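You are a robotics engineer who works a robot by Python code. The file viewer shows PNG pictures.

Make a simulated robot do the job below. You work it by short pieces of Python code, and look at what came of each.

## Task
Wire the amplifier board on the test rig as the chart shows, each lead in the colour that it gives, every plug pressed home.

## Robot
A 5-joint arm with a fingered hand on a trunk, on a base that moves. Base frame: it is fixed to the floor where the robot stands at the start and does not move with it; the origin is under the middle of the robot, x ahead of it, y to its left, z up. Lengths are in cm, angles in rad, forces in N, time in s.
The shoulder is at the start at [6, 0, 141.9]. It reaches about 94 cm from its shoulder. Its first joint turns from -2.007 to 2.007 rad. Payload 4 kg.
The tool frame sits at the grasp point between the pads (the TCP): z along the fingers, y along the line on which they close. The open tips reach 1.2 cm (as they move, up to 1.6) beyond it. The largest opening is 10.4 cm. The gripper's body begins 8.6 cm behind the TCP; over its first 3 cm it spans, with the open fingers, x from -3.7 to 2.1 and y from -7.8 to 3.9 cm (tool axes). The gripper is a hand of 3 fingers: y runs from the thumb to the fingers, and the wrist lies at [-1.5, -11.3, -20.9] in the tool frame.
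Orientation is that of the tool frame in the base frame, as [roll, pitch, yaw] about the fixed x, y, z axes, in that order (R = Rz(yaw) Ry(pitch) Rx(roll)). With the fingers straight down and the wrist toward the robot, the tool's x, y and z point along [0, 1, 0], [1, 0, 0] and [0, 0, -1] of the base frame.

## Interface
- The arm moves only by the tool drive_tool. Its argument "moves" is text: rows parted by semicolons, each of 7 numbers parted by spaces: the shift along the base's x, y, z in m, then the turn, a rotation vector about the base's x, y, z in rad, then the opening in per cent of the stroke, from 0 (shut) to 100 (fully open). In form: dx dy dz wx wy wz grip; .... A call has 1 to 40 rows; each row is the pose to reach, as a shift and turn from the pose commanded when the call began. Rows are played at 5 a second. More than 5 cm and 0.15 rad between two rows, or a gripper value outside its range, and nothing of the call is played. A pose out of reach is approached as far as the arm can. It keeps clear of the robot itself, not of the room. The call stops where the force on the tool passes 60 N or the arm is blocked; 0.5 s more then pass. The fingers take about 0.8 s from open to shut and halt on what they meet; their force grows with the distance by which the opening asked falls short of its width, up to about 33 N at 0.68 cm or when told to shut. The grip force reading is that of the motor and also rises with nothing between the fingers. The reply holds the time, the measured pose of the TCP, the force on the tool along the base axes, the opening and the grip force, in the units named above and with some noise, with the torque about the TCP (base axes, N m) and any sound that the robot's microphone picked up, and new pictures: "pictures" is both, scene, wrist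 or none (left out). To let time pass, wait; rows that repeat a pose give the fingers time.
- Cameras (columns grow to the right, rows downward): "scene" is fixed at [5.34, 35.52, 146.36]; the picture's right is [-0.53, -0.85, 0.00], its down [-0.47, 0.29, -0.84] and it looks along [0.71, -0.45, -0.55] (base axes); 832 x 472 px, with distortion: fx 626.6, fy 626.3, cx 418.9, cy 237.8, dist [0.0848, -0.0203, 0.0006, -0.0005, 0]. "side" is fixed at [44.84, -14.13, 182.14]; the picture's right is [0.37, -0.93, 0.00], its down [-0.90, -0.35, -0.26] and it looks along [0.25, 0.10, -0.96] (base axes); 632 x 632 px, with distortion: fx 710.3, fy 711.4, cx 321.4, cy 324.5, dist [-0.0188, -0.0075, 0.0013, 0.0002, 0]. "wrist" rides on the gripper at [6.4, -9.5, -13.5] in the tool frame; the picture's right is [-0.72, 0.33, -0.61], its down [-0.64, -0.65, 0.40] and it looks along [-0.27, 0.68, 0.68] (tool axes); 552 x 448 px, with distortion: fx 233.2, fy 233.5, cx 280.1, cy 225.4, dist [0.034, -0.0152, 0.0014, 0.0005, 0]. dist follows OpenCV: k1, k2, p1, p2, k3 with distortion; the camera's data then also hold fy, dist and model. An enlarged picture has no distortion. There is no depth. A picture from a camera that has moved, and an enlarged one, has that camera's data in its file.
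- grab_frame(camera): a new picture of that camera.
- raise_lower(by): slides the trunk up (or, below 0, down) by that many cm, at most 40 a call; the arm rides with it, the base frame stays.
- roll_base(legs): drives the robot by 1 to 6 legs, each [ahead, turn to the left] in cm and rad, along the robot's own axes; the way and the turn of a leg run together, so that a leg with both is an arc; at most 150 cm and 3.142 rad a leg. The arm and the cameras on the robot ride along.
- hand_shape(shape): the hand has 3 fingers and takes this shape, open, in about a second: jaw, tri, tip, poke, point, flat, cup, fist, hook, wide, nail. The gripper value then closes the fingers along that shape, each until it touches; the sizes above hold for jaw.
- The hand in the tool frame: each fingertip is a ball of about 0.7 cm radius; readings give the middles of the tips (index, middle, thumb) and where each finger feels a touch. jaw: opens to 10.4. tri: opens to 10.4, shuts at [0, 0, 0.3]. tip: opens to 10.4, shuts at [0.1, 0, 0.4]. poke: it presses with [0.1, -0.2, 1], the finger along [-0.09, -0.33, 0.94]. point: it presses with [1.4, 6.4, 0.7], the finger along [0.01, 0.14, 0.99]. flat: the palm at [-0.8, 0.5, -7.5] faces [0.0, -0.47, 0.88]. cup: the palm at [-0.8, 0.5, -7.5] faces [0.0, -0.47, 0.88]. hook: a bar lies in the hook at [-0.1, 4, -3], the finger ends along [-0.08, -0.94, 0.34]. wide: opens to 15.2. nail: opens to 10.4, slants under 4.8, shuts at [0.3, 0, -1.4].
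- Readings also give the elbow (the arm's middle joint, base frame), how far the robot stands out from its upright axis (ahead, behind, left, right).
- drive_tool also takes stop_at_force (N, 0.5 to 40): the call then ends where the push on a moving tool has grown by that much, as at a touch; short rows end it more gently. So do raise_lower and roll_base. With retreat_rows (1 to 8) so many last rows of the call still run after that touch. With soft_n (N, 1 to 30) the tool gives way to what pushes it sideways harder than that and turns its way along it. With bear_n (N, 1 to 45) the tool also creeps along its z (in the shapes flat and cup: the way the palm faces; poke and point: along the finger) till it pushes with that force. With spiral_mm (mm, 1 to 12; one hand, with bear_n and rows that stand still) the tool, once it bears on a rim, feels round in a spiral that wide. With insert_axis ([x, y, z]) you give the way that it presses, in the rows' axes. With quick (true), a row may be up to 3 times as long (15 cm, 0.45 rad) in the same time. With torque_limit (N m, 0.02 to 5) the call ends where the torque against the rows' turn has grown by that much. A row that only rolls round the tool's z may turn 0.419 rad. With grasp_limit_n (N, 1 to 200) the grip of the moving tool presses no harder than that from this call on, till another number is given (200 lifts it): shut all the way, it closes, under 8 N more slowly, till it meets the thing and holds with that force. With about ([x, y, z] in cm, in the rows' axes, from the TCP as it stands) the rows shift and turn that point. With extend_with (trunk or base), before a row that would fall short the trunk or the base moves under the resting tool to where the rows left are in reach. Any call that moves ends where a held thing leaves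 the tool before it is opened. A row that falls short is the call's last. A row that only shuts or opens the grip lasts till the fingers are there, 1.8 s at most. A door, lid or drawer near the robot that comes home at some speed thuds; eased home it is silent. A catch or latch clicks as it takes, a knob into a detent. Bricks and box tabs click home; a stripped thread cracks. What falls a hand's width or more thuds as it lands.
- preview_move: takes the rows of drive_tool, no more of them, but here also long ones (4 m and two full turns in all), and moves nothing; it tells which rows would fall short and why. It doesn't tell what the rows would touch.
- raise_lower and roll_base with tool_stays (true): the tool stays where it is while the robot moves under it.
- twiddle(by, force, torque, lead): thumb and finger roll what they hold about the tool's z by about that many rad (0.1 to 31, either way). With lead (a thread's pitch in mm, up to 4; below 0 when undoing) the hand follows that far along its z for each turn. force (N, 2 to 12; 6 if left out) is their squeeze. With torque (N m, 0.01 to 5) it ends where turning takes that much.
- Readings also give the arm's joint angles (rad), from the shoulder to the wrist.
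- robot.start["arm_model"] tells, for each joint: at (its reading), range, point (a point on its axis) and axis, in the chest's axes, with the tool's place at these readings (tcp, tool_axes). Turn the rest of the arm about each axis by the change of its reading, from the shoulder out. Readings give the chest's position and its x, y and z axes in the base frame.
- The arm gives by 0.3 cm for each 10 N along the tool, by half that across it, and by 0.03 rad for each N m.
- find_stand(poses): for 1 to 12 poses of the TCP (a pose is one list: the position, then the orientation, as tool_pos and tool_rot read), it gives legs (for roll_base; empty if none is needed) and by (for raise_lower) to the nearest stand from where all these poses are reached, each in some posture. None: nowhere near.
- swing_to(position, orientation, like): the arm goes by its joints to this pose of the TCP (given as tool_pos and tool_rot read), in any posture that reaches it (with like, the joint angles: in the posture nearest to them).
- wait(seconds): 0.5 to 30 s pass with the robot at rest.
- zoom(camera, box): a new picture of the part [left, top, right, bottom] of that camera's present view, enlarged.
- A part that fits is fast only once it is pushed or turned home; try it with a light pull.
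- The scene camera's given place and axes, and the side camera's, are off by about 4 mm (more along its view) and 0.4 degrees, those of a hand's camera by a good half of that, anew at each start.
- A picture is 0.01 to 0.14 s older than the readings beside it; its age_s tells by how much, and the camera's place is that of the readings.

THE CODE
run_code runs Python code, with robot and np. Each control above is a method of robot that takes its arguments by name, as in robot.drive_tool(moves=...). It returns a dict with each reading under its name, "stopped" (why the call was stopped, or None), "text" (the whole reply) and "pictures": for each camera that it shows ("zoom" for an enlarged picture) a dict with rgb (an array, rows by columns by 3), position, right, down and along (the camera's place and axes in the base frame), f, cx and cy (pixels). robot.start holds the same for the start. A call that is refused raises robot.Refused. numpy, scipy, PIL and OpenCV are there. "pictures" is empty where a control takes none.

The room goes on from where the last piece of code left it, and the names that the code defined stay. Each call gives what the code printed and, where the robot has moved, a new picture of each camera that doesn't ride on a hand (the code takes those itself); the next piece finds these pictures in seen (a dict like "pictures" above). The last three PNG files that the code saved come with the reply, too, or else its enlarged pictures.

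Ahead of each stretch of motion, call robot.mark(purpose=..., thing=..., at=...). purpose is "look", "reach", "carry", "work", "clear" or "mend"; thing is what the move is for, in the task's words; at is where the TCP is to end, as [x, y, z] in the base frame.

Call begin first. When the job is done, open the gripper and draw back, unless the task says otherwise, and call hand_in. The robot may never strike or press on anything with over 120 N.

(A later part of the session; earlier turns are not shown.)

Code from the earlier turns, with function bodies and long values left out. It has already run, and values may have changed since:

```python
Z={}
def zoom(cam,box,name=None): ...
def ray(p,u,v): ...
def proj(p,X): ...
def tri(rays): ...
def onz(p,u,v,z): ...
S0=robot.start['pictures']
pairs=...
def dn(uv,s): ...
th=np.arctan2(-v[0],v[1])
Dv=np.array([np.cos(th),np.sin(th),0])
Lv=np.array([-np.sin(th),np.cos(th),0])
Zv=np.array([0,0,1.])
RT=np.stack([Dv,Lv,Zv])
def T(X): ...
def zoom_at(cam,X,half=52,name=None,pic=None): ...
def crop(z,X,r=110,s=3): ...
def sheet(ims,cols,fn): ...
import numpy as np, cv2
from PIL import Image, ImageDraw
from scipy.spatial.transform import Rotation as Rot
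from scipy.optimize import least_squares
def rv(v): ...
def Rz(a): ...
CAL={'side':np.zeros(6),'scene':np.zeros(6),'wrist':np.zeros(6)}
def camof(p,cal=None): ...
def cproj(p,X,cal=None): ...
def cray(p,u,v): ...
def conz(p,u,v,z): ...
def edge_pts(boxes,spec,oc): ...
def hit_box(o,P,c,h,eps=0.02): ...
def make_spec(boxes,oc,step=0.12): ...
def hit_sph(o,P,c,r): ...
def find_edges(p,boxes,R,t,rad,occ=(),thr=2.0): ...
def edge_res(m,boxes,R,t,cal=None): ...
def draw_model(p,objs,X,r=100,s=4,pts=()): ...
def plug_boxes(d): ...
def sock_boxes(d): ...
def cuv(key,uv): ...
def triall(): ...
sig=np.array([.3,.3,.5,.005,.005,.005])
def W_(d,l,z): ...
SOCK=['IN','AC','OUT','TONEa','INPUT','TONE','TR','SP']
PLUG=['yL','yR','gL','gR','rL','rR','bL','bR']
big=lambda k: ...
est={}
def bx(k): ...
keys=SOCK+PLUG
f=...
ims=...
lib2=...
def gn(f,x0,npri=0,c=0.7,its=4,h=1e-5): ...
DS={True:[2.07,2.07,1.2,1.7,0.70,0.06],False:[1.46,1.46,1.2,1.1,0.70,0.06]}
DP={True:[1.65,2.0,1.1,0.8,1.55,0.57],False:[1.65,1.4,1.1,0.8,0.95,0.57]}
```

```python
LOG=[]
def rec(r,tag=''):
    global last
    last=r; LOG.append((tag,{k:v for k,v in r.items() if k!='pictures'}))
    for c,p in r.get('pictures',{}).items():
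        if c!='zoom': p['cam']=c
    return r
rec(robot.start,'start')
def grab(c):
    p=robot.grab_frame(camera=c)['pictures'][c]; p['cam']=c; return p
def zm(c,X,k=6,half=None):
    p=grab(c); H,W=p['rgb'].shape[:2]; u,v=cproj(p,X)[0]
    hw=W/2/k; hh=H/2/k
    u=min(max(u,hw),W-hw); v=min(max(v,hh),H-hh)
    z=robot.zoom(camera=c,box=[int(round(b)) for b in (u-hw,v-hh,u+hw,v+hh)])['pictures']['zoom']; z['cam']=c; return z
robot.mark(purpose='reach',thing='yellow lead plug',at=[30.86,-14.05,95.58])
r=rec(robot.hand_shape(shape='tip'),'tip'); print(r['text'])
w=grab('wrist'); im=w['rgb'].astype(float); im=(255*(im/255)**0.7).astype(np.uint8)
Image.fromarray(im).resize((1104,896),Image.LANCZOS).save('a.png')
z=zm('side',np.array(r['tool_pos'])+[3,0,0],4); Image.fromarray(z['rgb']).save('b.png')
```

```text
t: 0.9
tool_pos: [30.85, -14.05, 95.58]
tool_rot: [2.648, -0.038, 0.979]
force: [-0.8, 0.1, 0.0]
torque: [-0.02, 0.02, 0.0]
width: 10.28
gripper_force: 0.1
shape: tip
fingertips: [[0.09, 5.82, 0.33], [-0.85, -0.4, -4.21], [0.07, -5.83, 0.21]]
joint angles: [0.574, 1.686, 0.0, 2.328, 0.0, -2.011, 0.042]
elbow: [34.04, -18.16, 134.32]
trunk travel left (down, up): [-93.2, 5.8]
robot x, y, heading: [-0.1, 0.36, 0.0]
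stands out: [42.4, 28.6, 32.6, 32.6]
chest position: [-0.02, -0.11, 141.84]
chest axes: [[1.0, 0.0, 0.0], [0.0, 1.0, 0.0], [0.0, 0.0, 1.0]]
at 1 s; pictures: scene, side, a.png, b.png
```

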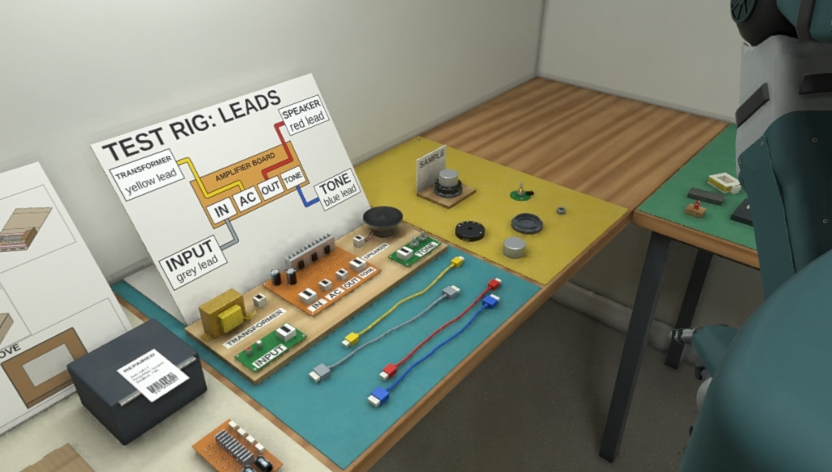

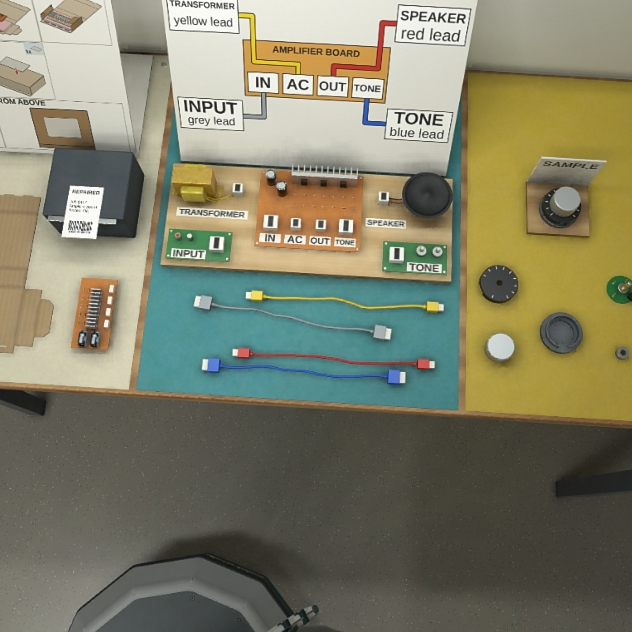

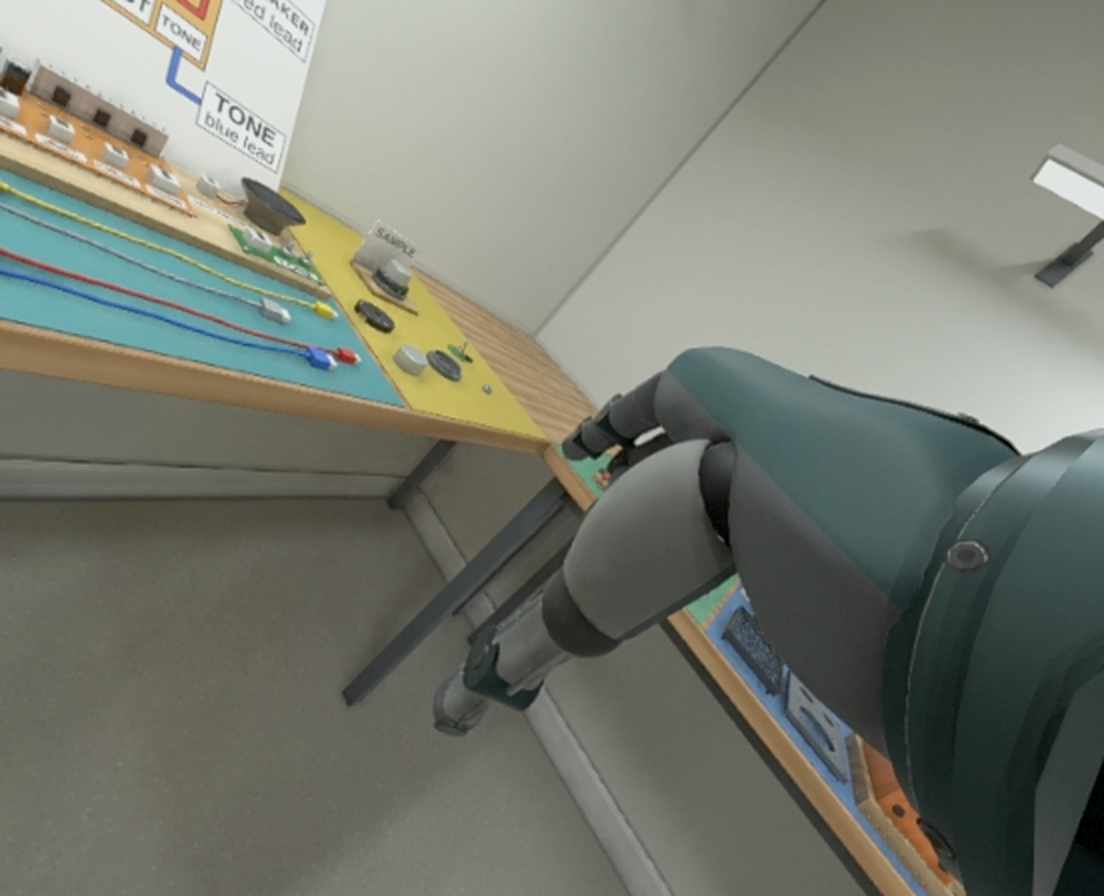

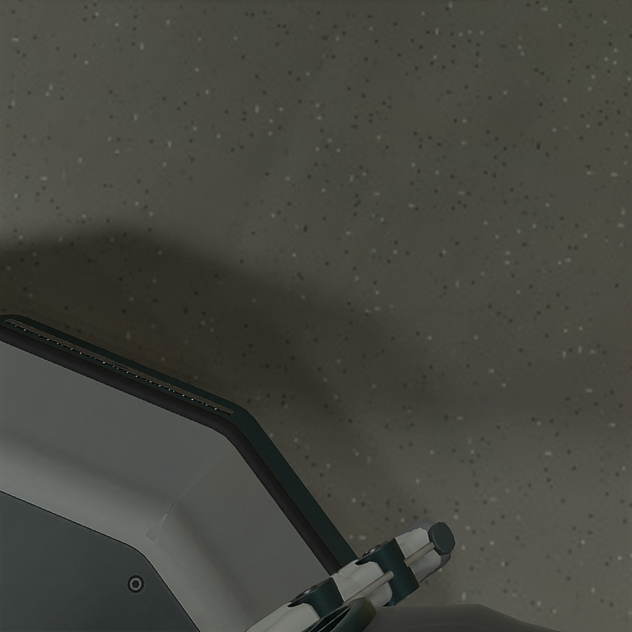

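```python
lib3=r'''
AM=robot.start['arm_model']; JI=[0,1,3,5,6]
Q0=np.array(AM['at'])[JI]; QR=np.array(AM['range'])[JI]; PTS=np.array(AM['point'],float)[JI]; AX=np.array(AM['axis'],float)[JI]
AX/=np.linalg.norm(AX,axis=1)[:,None]
_U,_,_Vt=np.linalg.svd(np.array(AM['tool_axes']).T); RT0=_U@_Vt; TCP0=np.array(AM['tcp'],float)
def fk_chest(q,links=False):
    R=np.eye(3);t=np.zeros(3);L=[]
    for i in range(5):
        L.append(R@PTS[i]+t)
        Ri=rv(AX[i]*(q[i]-Q0[i])); t=t+R@(PTS[i]-Ri@PTS[i]); R=R@Ri
    if links: return R@TCP0+t,R@RT0,L
    return R@TCP0+t,R@RT0
def chest_of(r):
    ax=np.array(r['chest axes']); return np.array(r['chest position'],float),ax.T
def rpy(a): return Rot.from_euler('xyz',a).as_matrix()
def pose_of(r): return np.array(r['tool_pos'],float),rpy(r['tool_rot'])
def q_of(r): return np.array(r['joint angles'])[JI]
def fk(q,st,links=False):
    """st: stand x, y, chest z, heading"""
    Rc=Rz(st[3]); o=fk_chest(q,links)
    if links: return Rc@o[0]+st[:3],Rc@o[1],[Rc@l+st[:3] for l in o[2]]
    return Rc@o[0]+st[:3],Rc@o[1]
def rlog(R): return Rot.from_matrix(R).as_rotvec()
def stand_of(r):
    """heading from the tool's pose and the joints (finer than the chest axes)"""
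    p,R=pose_of(r); pc,Rc=fk_chest(q_of(r)); M=R@Rc.T; h=np.arctan2(M[1,0]-M[0,1],M[0,0]+M[1,1])
    return np.r_[p-Rz(h)@pc,h]
def ik(p,R,st,q0,Wr=None,off=None):
    """position exact, orientation as near as may be (Wr weighs the turn in base axes)"""
    Wr=np.eye(3) if Wr is None else Wr; off=np.zeros(3) if off is None else off
    def f(q):
        a,B=fk(q,st); return np.r_[(a+B@off-p)*30,Wr@rlog(B@R.T)*20]
    r=least_squares(f,np.clip(q0,QR[:,0]+1e-4,QR[:,1]-1e-4),bounds=(QR[:,0],QR[:,1]))
    a,B=fk(r.x,st); return r.x,np.linalg.norm(a+B@off-p),rlog(B@R.T)
def rows_from(poses,grips,p0,R0):
    return '; '.join('%.5f %.5f %.5f %.5f %.5f %.5f %.1f'%(*((p-p0)/100),*rlog(R@R0.T),g) for (p,R),g in zip(poses,grips))
'''
open('lib3.py','w').write(lib3); exec(lib3)
print(stand_of(last), fk(q_of(last),stand_of(last)))
print('links',np.linalg.norm(PTS[2]-PTS[1]),np.linalg.norm(PTS[3]-PTS[2]), RT0.T@(PTS[3]-TCP0), RT0.T@AX[4], RT0.T@(PTS[4]-TCP0))
print(robot.preview_move(moves='0 0 0 0 0 0.3 100')['text'])
print(robot.preview_move(moves='0 0 0 0 0 0.05 100')['text'])
print(robot.preview_move(moves='0.1 0 0 0 0 0.0 100')['text'])
```

```text
[  0.071   0.013 141.859  -0.   ] (array([ 30.85, -14.05,  95.58]), array([[ 0.557,  0.721,  0.411],
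       [ 0.829, -0.507, -0.236],
       [ 0.038,  0.472, -0.881]]))
links 34.14519878401647 35.660001402131215 [ -1.507 -11.344 -20.925] [-0.     0.602  0.799] [ -1.507  -7.133 -15.328]
would fall short: row 1 (row 1: joint 4 at its end (1 is at the shoulder); short by 0.1 cm and 0.297 rad; no clear posture reaches the last pose from here; it does with the base -30.0 cm ahead and 0.0 to the left; with extend_with the robot looks for a place from which the rows are in reach)
fingertips at the last pose, as now bent (base frame): [[35.8, -15.6, 98.1], [28.3, -14.4, 99.1], [26.0, -12.5, 92.6]]
every row is in reach
fingertips at the last pose, as now bent (base frame): [[35.3, -16.8, 98.1], [28.3, -13.7, 99.1], [26.5, -11.3, 92.6]]
would fall short: row 1 (row 1: joint 4 at its end (1 is at the shoulder); short by 9.6 cm and 0.0 rad; no clear posture reaches the last pose from here; it does with the base 10.0 cm ahead and 0.0 to the left; it does with the tool turned by [0.035, -0.244, 0.087] rad about the base axes; with extend_with the robot looks for a place from which the rows are in reach)
fingertips at the last pose, as now bent (base frame): [[45.2, -17.0, 98.1], [38.3, -13.6, 99.1], [36.6, -11.1, 92.6]]
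at 1 s; pictures: scene, side
```

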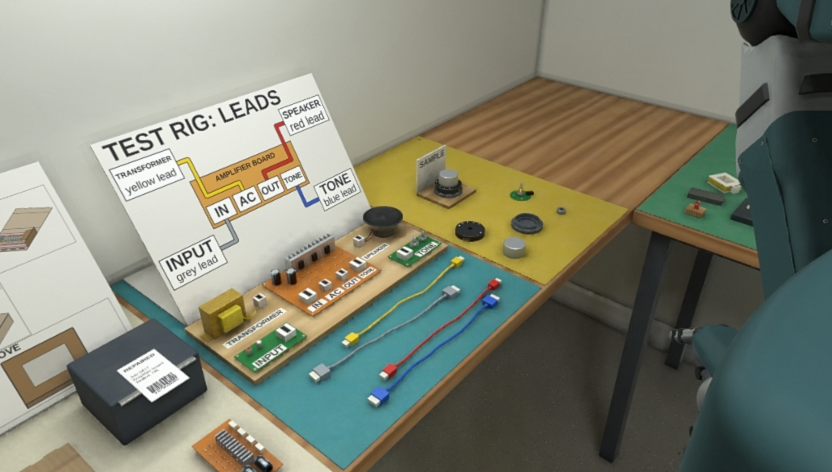

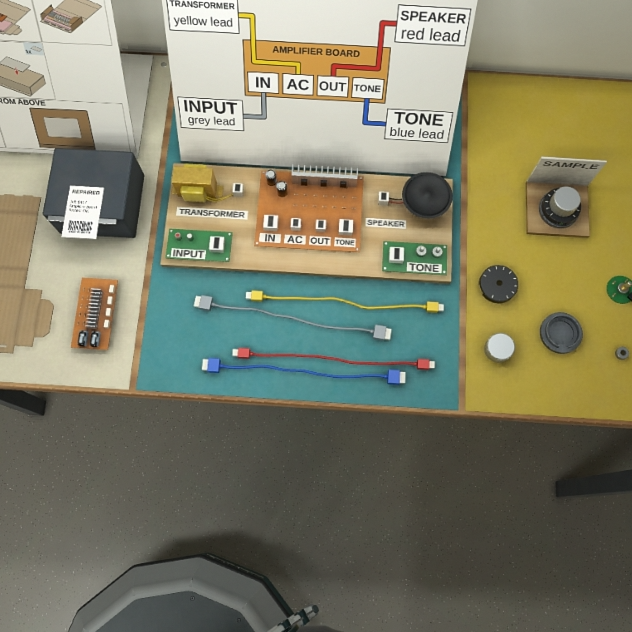

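```python
lib4=r'''
WR=RT0.T@(PTS[3]-TCP0); RAX=RT0.T@AX[4]; CAMP=np.array([6.4,-9.5,-13.5]); PIN=np.array([0.08,0,0.35])
def grasp_R(a,alpha,s):
    """tool axes for a flat plug whose nose points along a"""
    up=np.array([0,0,1.]); z=np.sin(alpha)*a-np.cos(alpha)*up; x=s*(np.cos(alpha)*a+np.sin(alpha)*up)
    return np.stack([x,np.cross(z,x),z],1)
def line_of(p,R):
    w=p+R@WR; r=R@RAX; return w,np.arctan2(r[1],r[0])
def arc(st,ahead,turn):
    h=st[3]
    if abs(turn)<1e-6: d=ahead*np.array([np.cos(h),np.sin(h)])
    else: d=2*ahead/turn*np.sin(turn/2)*np.array([np.cos(h+turn/2),np.sin(h+turn/2)])
    return np.array([st[0]+d[0],st[1]+d[1],st[2],h+turn])
def wrap(a): return (a+np.pi)%(2*np.pi)-np.pi
def ika(p,R,st,beyond=None):
    """closed-form start for the IK: elbow up"""
    sh=st[:3]+Rz(st[3])@np.array([6,0,0.]); w=p+R@WR; d=w-sh; az=np.arctan2(d[1],d[0]); rho=np.hypot(d[0],d[1]); l1,l2=34.145,35.66
    D=min(np.hypot(rho,d[2]),l1+l2-1e-3); el=np.pi-np.arccos((l1*l1+l2*l2-D*D)/(2*l1*l2))
    a1=np.arctan2(-d[2],rho)-np.arccos(np.clip((l1*l1+D*D-l2*l2)/(2*l1*D),-1,1))
    e=np.array([np.cos(az),np.sin(az),0]); r=R@RAX; pr=np.arctan2(-r[2],r@e)
    u0=PTS[2]-PTS[1]; a10=np.arctan2(-u0[2],np.hypot(u0[0],u0[1]))
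    e0=u0*[1,1,0]/np.hypot(u0[0],u0[1]); f0=PTS[3]-PTS[2]; a20=np.arctan2(-f0[2],f0@e0); pr0=np.arctan2(-AX[4][2],AX[4]@e0)
    q=np.array([Q0[0]-wrap(az-st[3]-np.arctan2(e0[1],e0[0])),Q0[1]+a1-a10,Q0[2]+el-(a20-a10),Q0[3]+wrap((pr-a1-el)-(pr0-a20)),0.])
    q[0]=wrap(q[0]); _,B=fk(q,st); M=B.T@R; q[4]=Rot.from_matrix(M).as_rotvec()@RAX
    return q
'''
open('lib4.py','w').write(lib4); exec(lib4)
for s,names in((-1,['TR','INPUT','OUT','TONEa']),(1,['AC','IN','SP','TONE','TR','INPUT'])):
  for k in names:
    for al in (45,50,55,60):
        # insertion: hand leans (90-alpha) to the side, y along D
        b=np.radians(90-al); z=-np.cos(b)*Zv-s*np.sin(b)*Lv; R=np.stack([np.cross(Dv,z),Dv,z],1)
        p=est[k][:3]+[0,0,0.85]-R@PIN
        w,az=line_of(p,R); wt=T(w); az-=th
        print(s,k,al,'az %.1f'%np.degrees(az),'wrist',wt.round(1),'cam',T(p+R@CAMP).round(1),' sh L at D=20,25,30,35:',[(round(wt[1]-(wt[0]-d)*np.tan(az),1),round((wt[0]-d)/np.cos(az))) for d in(20,25,30,35)])
print()
for k in PLUG:
    s=1 if k[1]=='L' else -1
    for al in (40,45,50,55):
        R=grasp_R(Rz(est[k][3])[:,0],np.radians(al),s); p=est[k][:3]+[0,0,0.25]-R@PIN
        w,az=line_of(p,R); wt=T(w); az-=th
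        print(k,al,'az %.1f'%np.degrees(az),'wrist',wt.round(1),'cam',T(p+R@CAMP).round(1),[(round(wt[1]-(wt[0]-d)*np.tan(az),1),round((wt[0]-d)/np.cos(az))) for d in(15,20,25,30)])
```

```text
wrist [ 74.5 -21.3 101.2] cam [ 76.3 -20.1  90.4]  sh L at D=20,25,30,35: [(np.float64(25.1), 72), (np.float64(20.9), 65), (np.float64(16.6), 58), (np.float64(12.3), 52)]
1 SP 55 az -37.3 wrist [ 74.5 -22.9 102.2] cam [ 76.3 -20.7  91.6]  sh L at D=20,25,30,35: [(np.float64(18.6), 68), (np.float64(14.8), 62), (np.float64(11.0), 56), (np.float64(7.2), 50)]
1 SP 60 az -33.6 wrist [ 74.5 -24.5 103.1] cam [ 76.3 -21.4  92.7]  sh L at D=20,25,30,35: [(np.float64(11.6), 65), (np.float64(8.3), 59), (np.float64(5.0), 53), (np.float64(1.7), 47)]
1 TONE 45 az -43.2 wrist [ 65.3 -22.2 100. ] cam [ 67.2 -21.8  89.2]  sh L at D=20,25,30,35: [(np.float64(20.3), 62), (np.float64(15.7), 55), (np.float64(11.0), 48), (np.float64(6.3), 42)]
1 TONE 50 az -40.5 wrist [ 65.3 -23.6 101.2] cam [ 67.2 -22.4  90.4]  sh L at D=20,25,30,35: [(np.float64(15.0), 60), (np.float64(10.8), 53), (np.float64(6.5), 46), (np.float64(2.2), 40)]
1 TONE 55 az -37.3 wrist [ 65.3 -25.2 102.2] cam [ 67.2 -23.   91.6]  sh L at D=20,25,30,35: [(np.float64(9.3), 57), (np.float64(5.5), 51), (np.float64(1.7), 44), (np.float64(-2.1), 38)]
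1 TONE 60 az -33.6 wrist [ 65.3 -26.8 103.1] cam [ 67.2 -23.7  92.7]  sh L at D=20,25,30,35: [(np.float64(3.2), 54), (np.float64(-0.1), 48), (np.float64(-3.4), 42), (np.float64(-6.7), 36)]
1 TR 45 az -43.2 wrist [ 74.5   2.5 100. ] cam [76.3  2.8 89.2]  sh L at D=20,25,30,35: [(np.float64(53.6), 75), (np.float64(48.9), 68), (np.float64(44.2), 61), (np.float64(39.5), 54)]
1 TR 50 az -40.5 wrist [ 74.5   1.  101.2] cam [76.3  2.3 90.4]  sh L at D=20,25,30,35: [(np.float64(47.5), 72), (np.float64(43.2), 65), (np.float64(38.9), 58), (np.float64(34.7), 52)]
1 TR 55 az -37.3 wrist [ 74.5  -0.6 102.2] cam [76.3  1.7 91.6]  sh L at D=20,25,30,35: [(np.float64(40.9), 68), (np.float64(37.1), 62), (np.float64(33.3), 56), (np.float64(29.5), 50)]
1 TR 60 az -33.6 wrist [ 74.5  -2.2 103.1] cam [76.3  0.9 92.7]  sh L at D=20,25,30,35: [(np.float64(33.9), 65), (np.float64(30.6), 59), (np.float64(27.3), 53), (np.float64(24.0), 47)]
1 INPUT 45 az -43.2 wrist [ 65.3   4.7 100. ] cam [67.1  5.1 89.2]  sh L at D=20,25,30,35: [(np.float64(47.2), 62), (np.float64(42.6), 55), (np.float64(37.9), 48), (np.float64(33.2), 42)]
1 INPUT 50 az -40.5 wrist [ 65.3   3.3 101.2] cam [67.1  4.6 90.4]  sh L at D=20,25,30,35: [(np.float64(41.9), 60), (np.float64(37.6), 53), (np.float64(33.4), 46), (np.float64(29.1), 40)]
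1 INPUT 55 az -37.3 wrist [ 65.3   1.7 102.2] cam [67.1  3.9 91.6]  sh L at D=20,25,30,35: [(np.float64(36.2), 57), (np.float64(32.4), 51), (np.float64(28.6), 44), (np.float64(24.8), 38)]
1 INPUT 60 az -33.6 wrist [ 65.3   0.1 103.1] cam [67.1  3.2 92.7]  sh L at D=20,25,30,35: [(np.float64(30.1), 54), (np.float64(26.8), 48), (np.float64(23.5), 42), (np.float64(20.2), 36)]

yL 40 az 40.4 wrist [ 58.1 -30.5  96.2] cam [ 59.9 -19.7  95.6] [(np.float64(-67.2), 57), (np.float64(-62.9), 50), (np.float64(-58.7), 43), (np.float64(-54.4), 37)]
yL 45 az 43.1 wrist [ 58.1 -31.8  94.9] cam [ 59.9 -21.   95.2] [(np.float64(-72.1), 59), (np.float64(-67.4), 52), (np.float64(-62.8), 45), (np.float64(-58.1), 38)]
yL 50 az 45.4 wrist [ 58.1 -33.   93.4] cam [ 59.9 -22.2  94.7] [(np.float64(-76.6), 61), (np.float64(-71.5), 54), (np.float64(-66.5), 47), (np.float64(-61.4), 40)]
yL 55 az 47.3 wrist [ 58.1 -34.   91.8] cam [ 59.9 -23.4  94.1] [(np.float64(-80.7), 64), (np.float64(-75.2), 56), (np.float64(-69.8), 49), (np.float64(-64.4), 41)]
yR 40 az -40.6 wrist [ 58.1 -29.4  98.3] cam [ 59.9 -28.1  87.5] [(np.float64(7.5), 57), (np.float64(3.2), 50), (np.float64(-1.1), 44), (np.float64(-5.4), 37)]
yR 45 az -43.3 wrist [ 58.1 -28.   97.1] cam [ 59.9 -27.6  86.3] [(np.float64(12.6), 59), (np.float64(7.9), 52), (np.float64(3.2), 45), (np.float64(-1.5), 39)]
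yR 50 az -45.6 wrist [ 58.1 -26.6  95.8] cam [ 59.9 -27.2  85. ] [(np.float64(17.3), 62), (np.float64(12.2), 54), (np.float64(7.1), 47), (np.float64(2.0), 40)]
yR 55 az -47.5 wrist [ 58.1 -25.4  94.4] cam [ 59.9 -26.9  83.7] [(np.float64(21.6), 64), (np.float64(16.2), 56), (np.float64(10.7), 49), (np.float64(5.3), 42)]
gL 40 az 34.1 wrist [ 55.  -21.7  96.2] cam [ 58.  -11.1  95.6] [(np.float64(-48.7), 48), (np.float64(-45.3), 42), (np.float64(-42.0), 36), (np.float64(-38.6), 30)]
gL 45 az 36.8 wrist [ 54.8 -23.   94.9] cam [ 57.9 -12.4  95.2] [(np.float64(-52.7), 50), (np.float64(-49.0), 43), (np.float64(-45.3), 37), (np.float64(-41.5), 31)]
gL 50 az 39.1 wrist [ 54.7 -24.1  93.4] cam [ 57.7 -13.6  94.7] [(np.float64(-56.3), 51), (np.float64(-52.3), 45), (np.float64(-48.2), 38), (np.float64(-44.1), 32)]
gL 55 az 41.0 wrist [ 54.6 -25.1  91.8] cam [ 57.6 -14.8  94.1] [(np.float64(-59.5), 52), (np.float64(-55.2), 46), (np.float64(-50.8), 39), (np.float64(-46.5), 33)]
gR 40 az -46.9 wrist [ 55.1 -20.6  98.3] cam [ 57.1 -19.5  87.5] [(np.float64(22.3), 59), (np.float64(17.0), 51), (np.float64(11.6), 44), (np.float64(6.3), 37)]
gR 45 az -49.6 wrist [ 55.3 -19.1  97.1] cam [ 57.2 -19.   86.3] [(np.float64(28.3), 62), (np.float64(22.4), 54), (np.float64(16.5), 47), (np.float64(10.6), 39)]
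gR 50 az -51.9 wrist [ 55.4 -17.8  95.8] cam [ 57.2 -18.6  85. ] [(np.float64(33.8), 66), (np.float64(27.5), 57), (np.float64(21.1), 49), (np.float64(14.7), 41)]
gR 55 az -53.8 wrist [ 55.6 -16.5  94.4] cam [ 57.2 -18.3  83.7] [(np.float64(39.0), 69), (np.float64(32.1), 60), (np.float64(25.3), 52), (np.float64(18.5), 43)]
rL 40 az 40.5 wrist [ 49.3 -29.4  96.2] cam [ 51.1 -18.6  95.6] [(np.float64(-58.8), 45), (np.float64(-54.5), 39), (np.float64(-50.2), 32), (np.float64(-45.9), 25)]
rL 45 az 43.3 wrist [ 49.3 -30.7  94.9] cam [ 51.1 -19.9  95.2] [(np.float64(-63.0), 47), (np.float64(-58.3), 40), (np.float64(-53.6), 33), (np.float64(-48.9), 26)]
rL 50 az 45.5 wrist [ 49.3 -31.9  93.4] cam [ 51.1 -21.1  94.7] [(np.float64(-66.8), 49), (np.float64(-61.7), 42), (np.float64(-56.6), 35), (np.float64(-51.5), 28)]
rL 55 az 47.5 wrist [ 49.3 -32.9  91.8] cam [ 51.1 -22.3  94.1] [(np.float64(-70.3), 51), (np.float64(-64.8), 43), (np.float64(-59.4), 36), (np.float64(-53.9), 29)]
rR 40 az -40.4 wrist [ 49.3 -28.3  98.3] cam [ 51.1 -27.   87.5] [(np.float64(0.9), 45), (np.float64(-3.4), 38), (np.float64(-7.6), 32), (np.float64(-11.9), 25)]
rR 45 az -43.1 wrist [ 49.3 -26.9  97.1] cam [ 51.1 -26.5  86.3] [(np.float64(5.3), 47), (np.float64(0.6), 40), (np.float64(-4.1), 33), (np.float64(-8.8), 26)]
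rR 50 az -45.4 wrist [ 49.3 -25.5  95.8] cam [ 51.1 -26.1  85. ] [(np.float64(9.3), 49), (np.float64(4.2), 42), (np.float64(-0.9), 35), (np.float64(-5.9), 27)]
rR 55 az -47.3 wrist [ 49.3 -24.3  94.4] cam [ 51.1 -25.8  83.7] [(np.float64(12.9), 51), (np.float64(7.5), 43), (np.float64(2.1), 36), (np.float64(-3.3), 28)]
bL 40 az 40.1 wrist [ 47.1 -25.1  96.2] cam [ 49.  -14.3  95.6] [(np.float64(-52.2), 42), (np.float64(-48.0), 35), (np.float64(-43.8), 29), (np.float64(-39.6), 22)]
bL 45 az 42.9 wrist [ 47.1 -26.4  94.9] cam [ 49.  -15.6  95.2] [(np.float64(-56.2), 44), (np.float64(-51.6), 37), (np.float64(-46.9), 30), (np.float64(-42.3), 23)]
bL 50 az 45.2 wrist [ 47.1 -27.6  93.4] cam [ 49.  -16.8  94.7] [(np.float64(-59.8), 46), (np.float64(-54.8), 38), (np.float64(-49.8), 31), (np.float64(-44.8), 24)]
bL 55 az 47.1 wrist [ 47.1 -28.6  91.8] cam [ 49.  -18.   94.1] [(np.float64(-63.1), 47), (np.float64(-57.7), 40), (np.float64(-52.3), 32), (np.float64(-47.0), 25)]
bR 40 az -40.6 wrist [ 47.2 -24.1  98.3] cam [ 49.  -22.8  87.5] [(np.float64(3.5), 42), (np.float64(-0.7), 36), (np.float64(-5.0), 29), (np.float64(-9.3), 23)]
bR 45 az -43.3 wrist [ 47.2 -22.6  97.1] cam [ 49.  -22.3  86.3] [(np.float64(7.8), 44), (np.float64(3.0), 37), (np.float64(-1.7), 31), (np.float64(-6.4), 24)]
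bR 50 az -45.6 wrist [ 47.2 -21.2  95.8] cam [ 49.  -21.9  85. ] [(np.float64(11.7), 46), (np.float64(6.5), 39), (np.float64(1.4), 32), (np.float64(-3.7), 25)]
bR 55 az -47.5 wrist [ 47.2 -20.   94.4] cam [ 49.  -21.6  83.7] [(np.float64(15.2), 48), (np.float64(9.7), 40), (np.float64(4.3), 33), (np.float64(-1.2), 25)]
at 1 s; pictures: none, as the robot has not moved
```

```python
def pose_rp(az,pitch,roll):
    """tool axes with the roll axis at this bearing and pitch below the horizontal"""
    r=np.array([np.cos(az)*np.cos(pitch),np.sin(az)*np.cos(pitch),-np.sin(pitch)]); x=np.array([-np.sin(az),np.cos(az),0]); n=np.cross(r,x)
    B=np.stack([x,n,r],1); A=np.stack([[1,0,0],np.cross(RAX,[1,0,0]),RAX],1)
    return rv(r*roll)@B@A.T
st=stand_of(last); p0,R0=pose_of(last); q0=q_of(last)
def jpath(qa,qb,st,n): return [fk(qa+(qb-qa)*t,st) for t in np.linspace(0,1,n+1)[1:]]
for azd in (0,95):
    az=np.radians(azd); e=np.array([np.cos(az),np.sin(az),0]); sh=np.array([6,0,0.])
    poses=[];qs=[]
    for rho in np.arange(34,0,-2.):
        R=pose_rp(az,np.radians(150),0); w=sh+e*(rho+20)+[0,0,97]; p=w-R@WR
        q=ika(p,R,st); qs.append(q); poses.append((p,R))
    pre=jpath(q0,qs[0],st,10)
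    t=robot.preview_move(moves=rows_from(pre+poses,[100]*(10+len(poses)),p0,R0))['text']
    print(azd,t[:600]); print([ (i+11,np.round(p[0],0).tolist()) for i,p in enumerate(poses)][::2]); print(qs[0],qs[-1])
```

```text
0 would fall short: row 1, 2, 3, 4, 5, 6, 7, 8, 9, 10, 11 (row 1: joint 4 at its end (1 is at the shoulder); short by 8.4 cm and 0.401 rad; another posture of the arm reaches the last pose; with extend_with the robot looks for a place from which the rows are in reach)
fingertips at the last pose, as now bent (base frame): [[4.8, 1.6, 82.6], [10.0, 0.6, 88.2], [6.3, 1.5, 94.2]]
[(11, [38.0, 2.0, 88.0]), (13, [34.0, 2.0, 88.0]), (15, [30.0, 2.0, 88.0]), (17, [26.0, 2.0, 88.0]), (19, [22.0, 2.0, 88.0]), (21, [18.0, 2.0, 88.0]), (23, [14.0, 2.0, 88.0]), (25, [10.0, 2.0, 88.0]), (27, [6.0, 2.0, 88.0])]
[-0.     2.149  0.225 -4.469 -0.   ] [ 0.     1.782  1.763  0.644 -0.   ]
95 would fall short: row 1, 2, 3, 4, 5, 6, 7, 8, 9, 10, 11, 12, 13, 14, 15, 16, 17, 18, 19, 20, 21, 22, 23, 24, 25, 26, 27 (row 1: joint 4 at its end (1 is at the shoulder); short by 10.5 cm and 0.454 rad; another posture of the arm reaches the last pose; with extend_with the robot looks for a place from which the rows are in reach)
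fingertips at the last pose, as now bent (base frame): [[4.5, -1.3, 82.6], [5.0, 4.0, 88.2], [4.4, 0.2, 94.2]]
[(11, [2.0, 32.0, 88.0]), (13, [2.0, 28.0, 88.0]), (15, [2.0, 24.0, 88.0]), (17, [3.0, 20.0, 88.0]), (19, [3.0, 16.0, 88.0]), (21, [3.0, 12.0, 88.0]), (23, [4.0, 8.0, 88.0]), (25, [4.0, 4.0, 88.0]), (27, [5.0, -0.0, 88.0])]
[-1.66   2.149  0.225 -4.469  0.001] [-1.662  1.781  1.761  0.646  0.002]
at 1 s; pictures: scene, side
```

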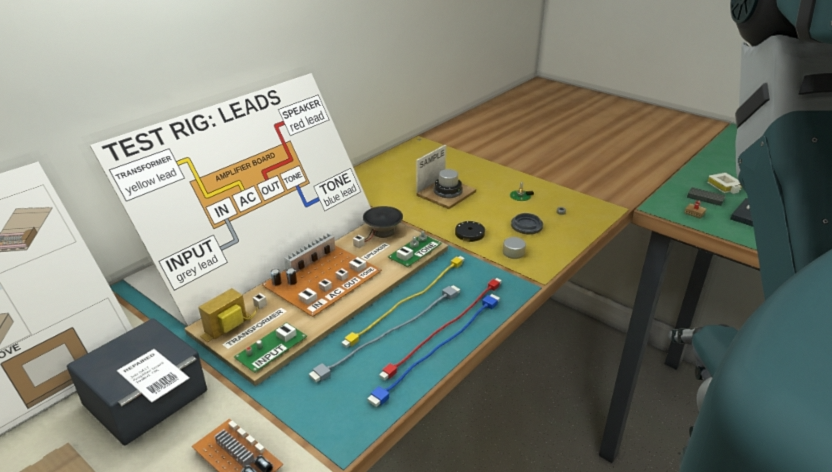

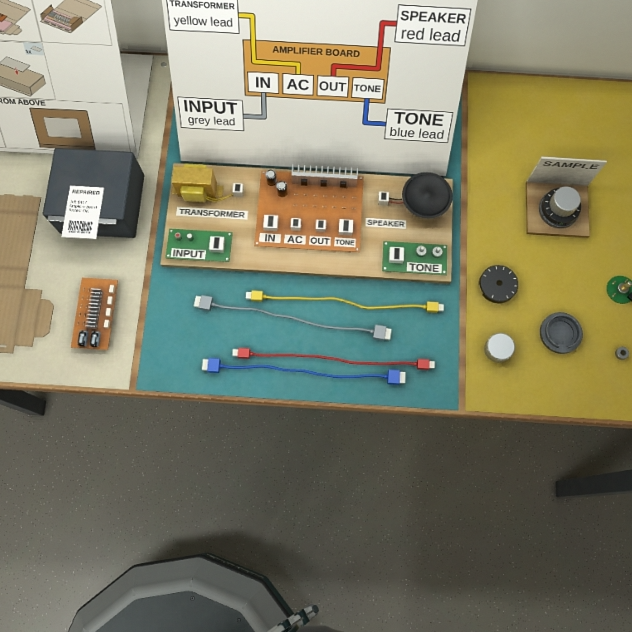

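```python
lib4=lib4.replace("q[0]=wrap(q[0]);","q[0]=wrap(q[0]); q[3]=wrap(q[3]);"); exec(lib4)
for azd in (0,45,80,110):
    az=np.radians(azd); e=np.array([np.cos(az),np.sin(az),0]); sh=np.array([6,0,0.])
    poses=[];qs=[]
    for rho in np.arange(30,3,-1.5):
        R=pose_rp(az,np.radians(150),0); w=sh+e*(rho)+[0,0,97]; p=w-R@WR
        q=ika(p,R,st); qs.append(q); poses.append((p,R))
    qm=qs[0].copy(); qm[1]-=0.5
    pre=jpath(q0,qm,st,12)+jpath(qm,qs[0],st,3)
    try:
        t=robot.preview_move(moves=rows_from(pre+poses,[100]*(15+len(poses)),p0,R0))['text']
    except robot.Refused as ex: t=str(ex)
    print(azd,t.split('\n')[0][:330]); print([ (i+16,np.round(p[0][:2],0).tolist()) for i,p in enumerate(poses)][::3]); print(qs[0],qs[-1])
```

```text
0 would fall short: row 27, 28, 29, 30, 31, 32, 33 (row 27: the arm would meet the robot's body; short by 0.6 cm and 0.0 rad; no clear posture reaches the last pose from here; it does with the base -10.0 cm ahead and 0.0 to the left; with extend_with the robot looks for a place from which the rows are in reach)
[(16, [14.0, 2.0]), (19, [9.0, 2.0]), (22, [5.0, 2.0]), (25, [0.0, 2.0]), (28, [-4.0, 2.0]), (31, [-9.0, 2.0])]
[ 0.     1.737  1.591  0.86  -0.   ] [ 0.002  2.039  1.953  0.197 -0.001]
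45 would fall short: row 29, 30, 31, 32, 33 (row 29: the arm would meet the robot's body; short by 1.3 cm and 0.0 rad; no clear posture reaches the last pose from here; with extend_with the robot looks for a place from which the rows are in reach)
[(16, [10.0, 7.0]), (19, [7.0, 3.0]), (22, [4.0, 0.0]), (25, [1.0, -3.0]), (28, [-2.0, -6.0]), (31, [-5.0, -9.0])]
[-0.787  1.737  1.591  0.861  0.001] [-0.795  2.038  1.953  0.198  0.005]
80 every row is in reach
[(16, [6.0, 8.0]), (19, [5.0, 4.0]), (22, [4.0, -1.0]), (25, [4.0, -5.0]), (28, [3.0, -10.0]), (31, [2.0, -14.0])]
[-1.399  1.737  1.59   0.862  0.001] [-1.412  2.038  1.953  0.198  0.008]
110 would fall short: row 21, 22, 23, 24, 25, 26, 27, 28, 29, 30, 31, 32, 33 (row 21: the arm would meet the robot's body; short by 1.5 cm and 0.0 rad; the last pose is in reach with the trunk moved by -5.0 cm; with extend_with the robot looks for a place from which the rows are in reach)
[(16, [2.0, 7.0]), (19, [3.0, 3.0]), (22, [5.0, -2.0]), (25, [7.0, -6.0]), (28, [8.0, -10.0]), (31, [10.0, -14.0])]
[-1.923  1.737  1.589  0.863  0.001] [-1.936  2.037  1.952  0.199  0.008]
at 1 s; pictures: scene, side
```

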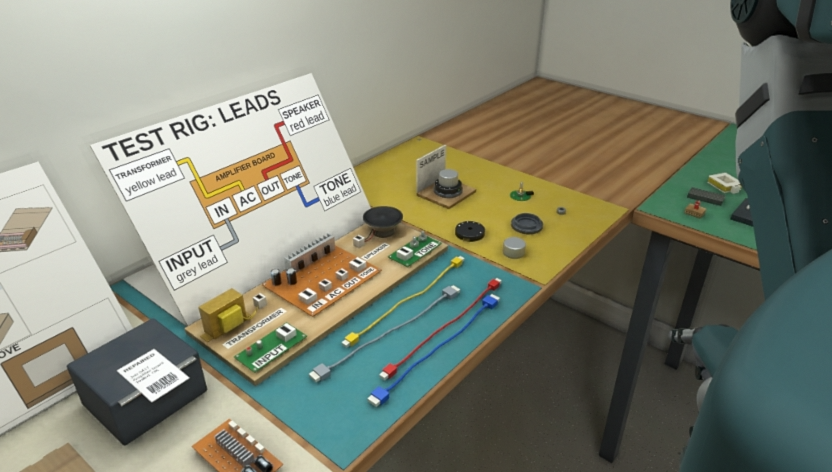

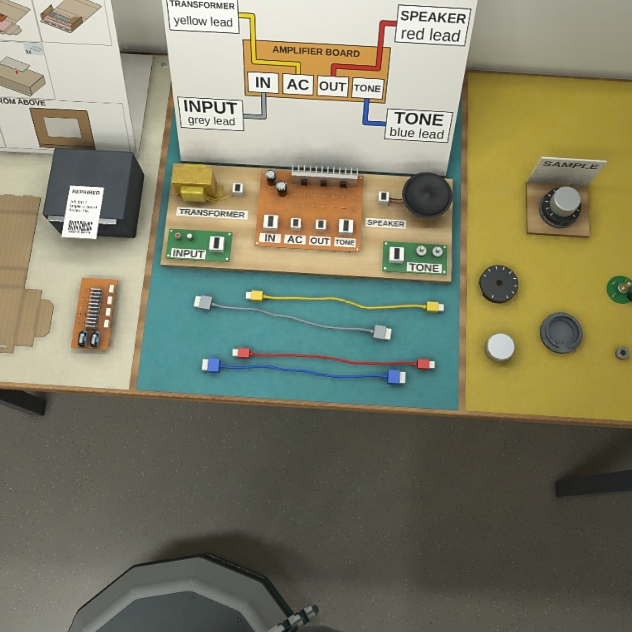

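```python
lib5=r'''
def ease(n):
    t=np.linspace(0,1,n+1)[1:]; a=min(0.3,3.0/n); v=1/(1-a)
    return np.where(t<a,v*t*t/(2*a),np.where(t>1-a,1-v*(1-t)**2/(2*a),v*(t-a/2)))
def resample(dense,vp=3.5,vr=0.12,nmin=2,extra=None):
    """dense: list of poses from the present one on; rows with an eased speed"""
    c=[0]
    for (a,A),(b,B) in zip(dense[:-1],dense[1:]):
        c.append(c[-1]+max(np.linalg.norm(b-a)/vp,np.linalg.norm(rlog(B@A.T))/vr,1e-6)*(1 if extra is None else extra[len(c)-1]))
    c=np.array(c); n=nmin
    while c[-1]*np.diff(np.r_[0,ease(n)]).max()>1: n+=1
    out=[];us=[]
    for s in ease(n)*c[-1]:
        i=min(np.searchsorted(c,s,side='right')-1,len(c)-2); u=(s-c[i])/(c[i+1]-c[i]); (a,A),(b,B)=dense[i],dense[i+1]
        out.append((a+(b-a)*u,rv(u*rlog(B@A.T))@A)); us.append((i+u)/(len(c)-1))
    return out,np.array(us)
def pct(w): return float(np.clip(w/10.4*100,0,100))
def show(r):
    p,R=pose_of(r); s=stand_of(r)
    print('t',r['t'],'stopped',r['stopped'],'TCP(D,L,z)',T(p).round(2),'F',T(r['force']).round(1),'tq',r['torque'],'w',r['width'],'gf',r['gripper_force'],'q',q_of(r),'stand',T(s[:3]).round(2),round(np.degrees(wrap(s[3]-th)),2))
    known=('t:','tool_pos','tool_rot','force:','torque','width','gripper_force','shape','joint angles','elbow','trunk travel','robot x','stands out','chest')
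    for l in r['text'].split('\n'):
        if not l.startswith(known): print('   ',l)
def drive(poses,grips,base=None,tag='',dry=False,**kw):
    p0,R0=base or pose_of(last)
    if np.isscalar(grips): grips=[grips]*len(poses)
    mv=rows_from(poses,grips,p0,R0)
    t=robot.preview_move(moves=mv)['text'].split('\n')[0]
    if dry or not t.startswith('every row'):
        print(len(poses),'rows; preview:',t); return None
    r=rec(robot.drive_tool(moves=mv,**kw),tag); show(r); return r
def stT(D,L,z,hdeg): return np.r_[W_(D,L,z),np.radians(hdeg)+th]
def pT(s): return np.r_[T(s[:3]),np.degrees(wrap(s[3]-th))].round(2)
def stand_for(p,R,rho,yaw,z,beyond=False):
    """the stand with the wrist rho from the shoulder and the arm yaw to the left of the heading"""
    w,az=line_of(p,R)
    if beyond: az+=np.pi
    sh=w[:2]-rho*np.array([np.cos(az),np.sin(az)]); h=az-yaw
    return np.r_[sh-6*np.array([np.cos(h),np.sin(h)]),z,h]
def arc_between(a,b):
    d=b[:2]-a[:2]; turn=wrap(b[3]-a[3]); hm=a[3]+turn/2; c=d@[np.cos(hm),np.sin(hm)]; lat=d@[-np.sin(hm),np.cos(hm)]
    return (c*(turn/2)/np.sin(turn/2) if abs(turn)>1e-6 else c),turn,lat
def brighten(im,g=0.75): return (255*(im/255.)**g).astype(np.uint8)
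'''
open('lib5.py','w').write(lib5); exec(lib5)
al=np.radians(46)
Rg=grasp_R(Rz(est['gR'][3])[:,0],al,-1); pg=est['gR'][:3]+[0,0,0.25]-Rg@PIN
b=np.pi/2-al; z=-np.cos(b)*Zv+np.sin(b)*Lv; Ri=np.stack([np.cross(Dv,z),Dv,z],1); pi_=est['INPUT'][:3]+[0,0,0.85]-Ri@PIN
for rho in (48,50,53):
  for yaw in (84,88):
    s1=stand_for(pg,Rg,rho,np.radians(yaw),120)
    best=None
    for rho2 in (48,52,56):
        from scipy.optimize import brentq
        y2=brentq(lambda y:arc_between(s1,stand_for(pi_,Ri,rho2,y,120))[2],0.8,2.4); s2=stand_for(pi_,Ri,rho2,y2,120)
        print(rho,yaw,pT(s1),'->',rho2,round(np.degrees(y2)),pT(s2),np.round(arc_between(s1,s2)[:2],2),'leg',round(np.hypot(*(T(s2[:3])[:2]-[47.5,-85.3])),1))
```

```text
48 84 [  28.73   22.29  120.   -134.12] -> 48 93 [ 26.13 -53.05 120.   -49.83] [82.64  1.47] leg 38.7
48 84 [  28.73   22.29  120.   -134.12] -> 52 96 [ 23.49 -55.52 120.   -53.57] [84.8   1.41] leg 38.3
48 84 [  28.73   22.29  120.   -134.12] -> 56 100 [ 20.85 -58.02 120.   -57.08] [87.12  1.34] leg 38.1
48 88 [  29.02   21.99  120.   -138.12] -> 48 89 [ 25.88 -53.27 120.   -46.65] [83.97  1.6 ] leg 38.6
48 88 [  29.02   21.99  120.   -138.12] -> 52 93 [ 23.23 -55.72 120.   -50.39] [86.1   1.53] leg 38.3
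48 88 [  29.02   21.99  120.   -138.12] -> 56 97 [ 20.58 -58.21 120.   -53.89] [88.39  1.47] leg 38.2
50 84 [  27.44   23.83  120.   -134.12] -> 48 91 [ 25.98 -53.17 120.   -48.05] [84.77  1.5 ] leg 38.7
50 84 [  27.44   23.83  120.   -134.12] -> 52 94 [ 23.34 -55.63 120.   -51.79] [86.85  1.44] leg 38.3
50 84 [  27.44   23.83  120.   -134.12] -> 56 98 [ 20.7  -58.13 120.   -55.29] [89.1   1.38] leg 38.2
50 88 [  27.74   23.53  120.   -138.12] -> 48 88 [ 25.74 -53.4  120.   -44.84] [86.16  1.63] leg 38.6
50 88 [  27.74   23.53  120.   -138.12] -> 52 91 [ 23.09 -55.85 120.   -48.58] [88.22  1.56] leg 38.3
50 88 [  27.74   23.53  120.   -138.12] -> 56 95 [ 20.43 -58.32 120.   -52.08] [90.44  1.5 ] leg 38.2
53 84 [  25.52   26.13  120.   -134.12] -> 48 88 [ 25.79 -53.36 120.   -45.49] [88.01  1.55] leg 38.6
53 84 [  25.52   26.13  120.   -134.12] -> 52 92 [ 23.14 -55.8  120.   -49.21] [89.98  1.48] leg 38.3
53 84 [  25.52   26.13  120.   -134.12] -> 56 95 [ 20.48 -58.28 120.   -52.71] [92.12  1.42] leg 38.2
53 88 [  25.81   25.83  120.   -138.12] -> 48 85 [ 25.55 -53.6  120.   -42.25] [89.52  1.67] leg 38.6
53 88 [  25.81   25.83  120.   -138.12] -> 52 89 [ 22.88 -56.03 120.   -45.97] [91.46  1.61] leg 38.2
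53 88 [  25.81   25.83  120.   -138.12] -> 56 92 [ 20.21 -58.5  120.   -49.47] [93.57  1.55] leg 38.2
at 1 s; pictures: none, as the robot has not moved
```

```python
S1=stand_for(pg,Rg,52,np.radians(86),120); print(pT(S1))
w,az=line_of(pg,Rg); e=np.array([np.cos(az),np.sin(az),0])
qh=ika(pg-21*e+[0,0,11],Rg,S1); print(qh,ika(pg,Rg,S1))
st=stand_of(last); q0=q_of(last)
dense=[fk(q0+(qh-q0)*t,st) for t in np.linspace(0,1,60)]
poses,us=resample(dense,4.6,0.14)
print(np.array([T(p) for p,R in poses])[::4].round(0))
robot.mark(purpose='reach',thing='grey lead plug',at=pg.round(1).tolist())
r=drive(poses,100+(pct(3.3)-100)*us,tag='swing')
w1=grab('wrist'); Image.fromarray(brighten(w1['rgb'])).resize((1104,896),Image.LANCZOS).save('a.png')
print('target',T(poses[-1][0]), rlog(pose_of(last)[1]@poses[-1][1].T))
```

```text
[  26.31   25.22  120.   -136.12]
[-1.501  0.72   2.363 -0.924 -1.044] [-1.501  1.247  1.45  -0.538 -1.044]
[[ 26. -23.  96.]
 [ 35. -18.  97.]
 [ 44.  -6.  99.]
 [ 47.  10. 103.]
 [ 42.  26. 107.]
 [ 31.  39. 112.]]
t 6.2 stopped None TCP(D,L,z) [ 25.98  42.62 114.16] F [ 0.1 -0.3  0. ] tq [0.03, -0.02, 0.0] w 3.34 gf 0.0 q [-1.499  0.717  2.363 -0.92  -1.045] stand [ -0.1   -0.05 141.84] -17.8
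    fingertips: [[-0.03, 2.32, 0.42], [-0.83, -0.37, -4.75], [-0.03, -2.41, 0.25]]
    joints allow a turn about the tool's z of: [0.0, 0.0]
target [ 26.025  42.709 114.105] [-0.003  0.001 -0.002]
at 6 s; pictures: scene, side, a.png
```

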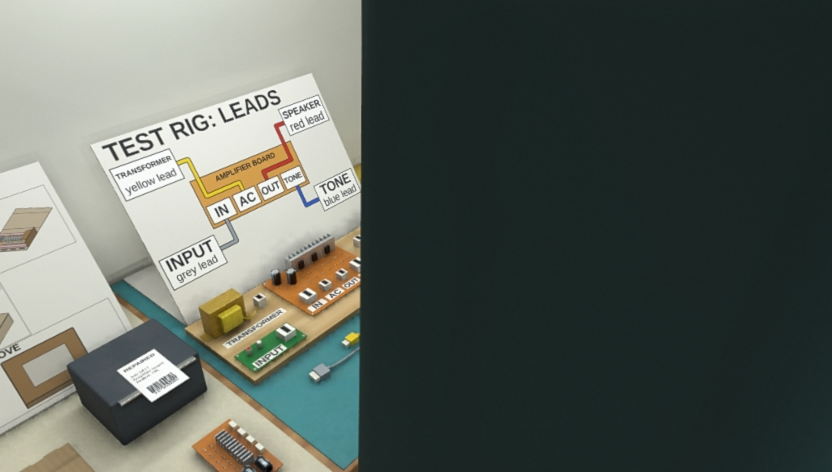

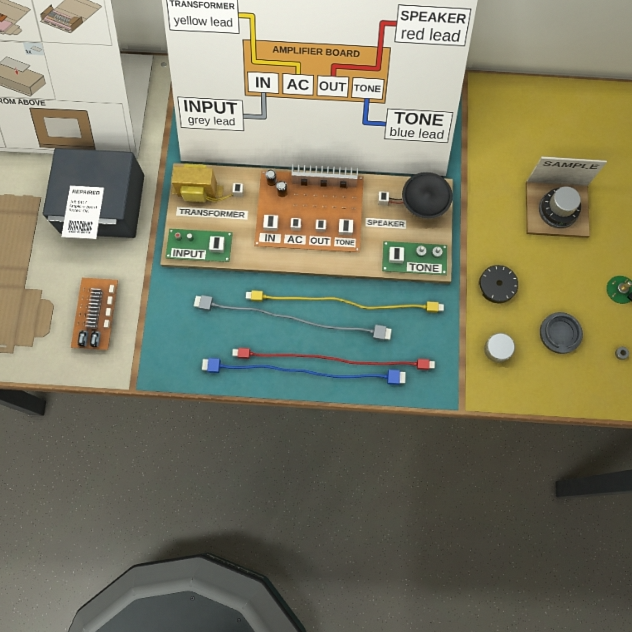

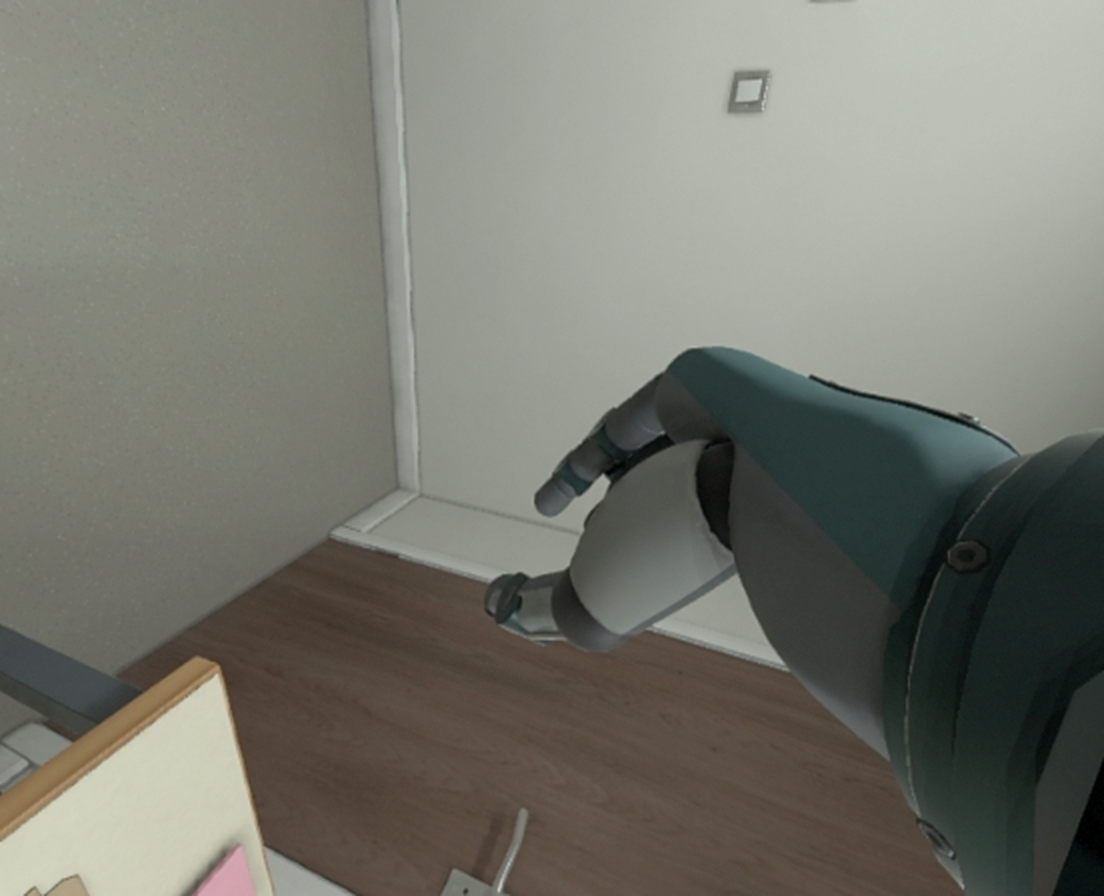

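```python
st=stand_of(last); d=S1[:2]-st[:2]; hb=np.arctan2(-d[1],-d[0]); 
legs=[[0.0,float(wrap(hb-st[3]))],[-float(np.linalg.norm(d)),0.0]]; print(legs)
robot.mark(purpose='reach',thing='grey lead plug',at=pg.round(1).tolist())
r=rec(robot.roll_base(legs=legs),'to S1'); show(r); print(r['text'])
print('wanted',pT(S1))
```

```text
[[0.0, -2.0678604064748427], [-36.54936658573668, 0.0]]
t 13.7 stopped None TCP(D,L,z) [ 51.39 -19.32 114.13] F [-0.5 -0.6  0.7] tq [0.02, 0.0, 0.02] w 3.28 gf 0.1 q [-1.499  0.717  2.361 -0.918 -1.044] stand [ 27.61  24.75 141.8 ] -138.03
    fingertips: [[-0.03, 2.32, 0.42], [-0.83, -0.37, -4.75], [-0.03, -2.41, 0.25]]
t: 13.7
tool_pos: [54.83, -2.74, 114.13]
tool_rot: [-3.138, 0.8, 1.735]
force: [-0.3, -0.7, 0.7]
torque: [0.02, 0.0, 0.02]
width: 3.28
gripper_force: 0.1
shape: tip
fingertips: [[-0.03, 2.32, 0.42], [-0.83, -0.37, -4.75], [-0.03, -2.41, 0.25]]
joint angles: [-1.499, 0.717, 0.0, 2.361, 0.0, -0.918, -1.044]
elbow: [36.65, 12.84, 165.06]
trunk travel left (down, up): [-93.2, 5.8]
robot x, y, heading: [18.71, 32.41, -2.097]
stands out: [28.6, 28.6, 51.7, 32.6]
chest position: [18.9, 31.97, 141.89]
chest axes: [[-0.5044, -0.8634, -0.0012], [0.8635, -0.5044, -0.0002], [-0.0004, -0.0012, 1.0]]
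wanted [  26.31   25.22  120.   -136.12]
at 14 s; pictures: scene, side
```

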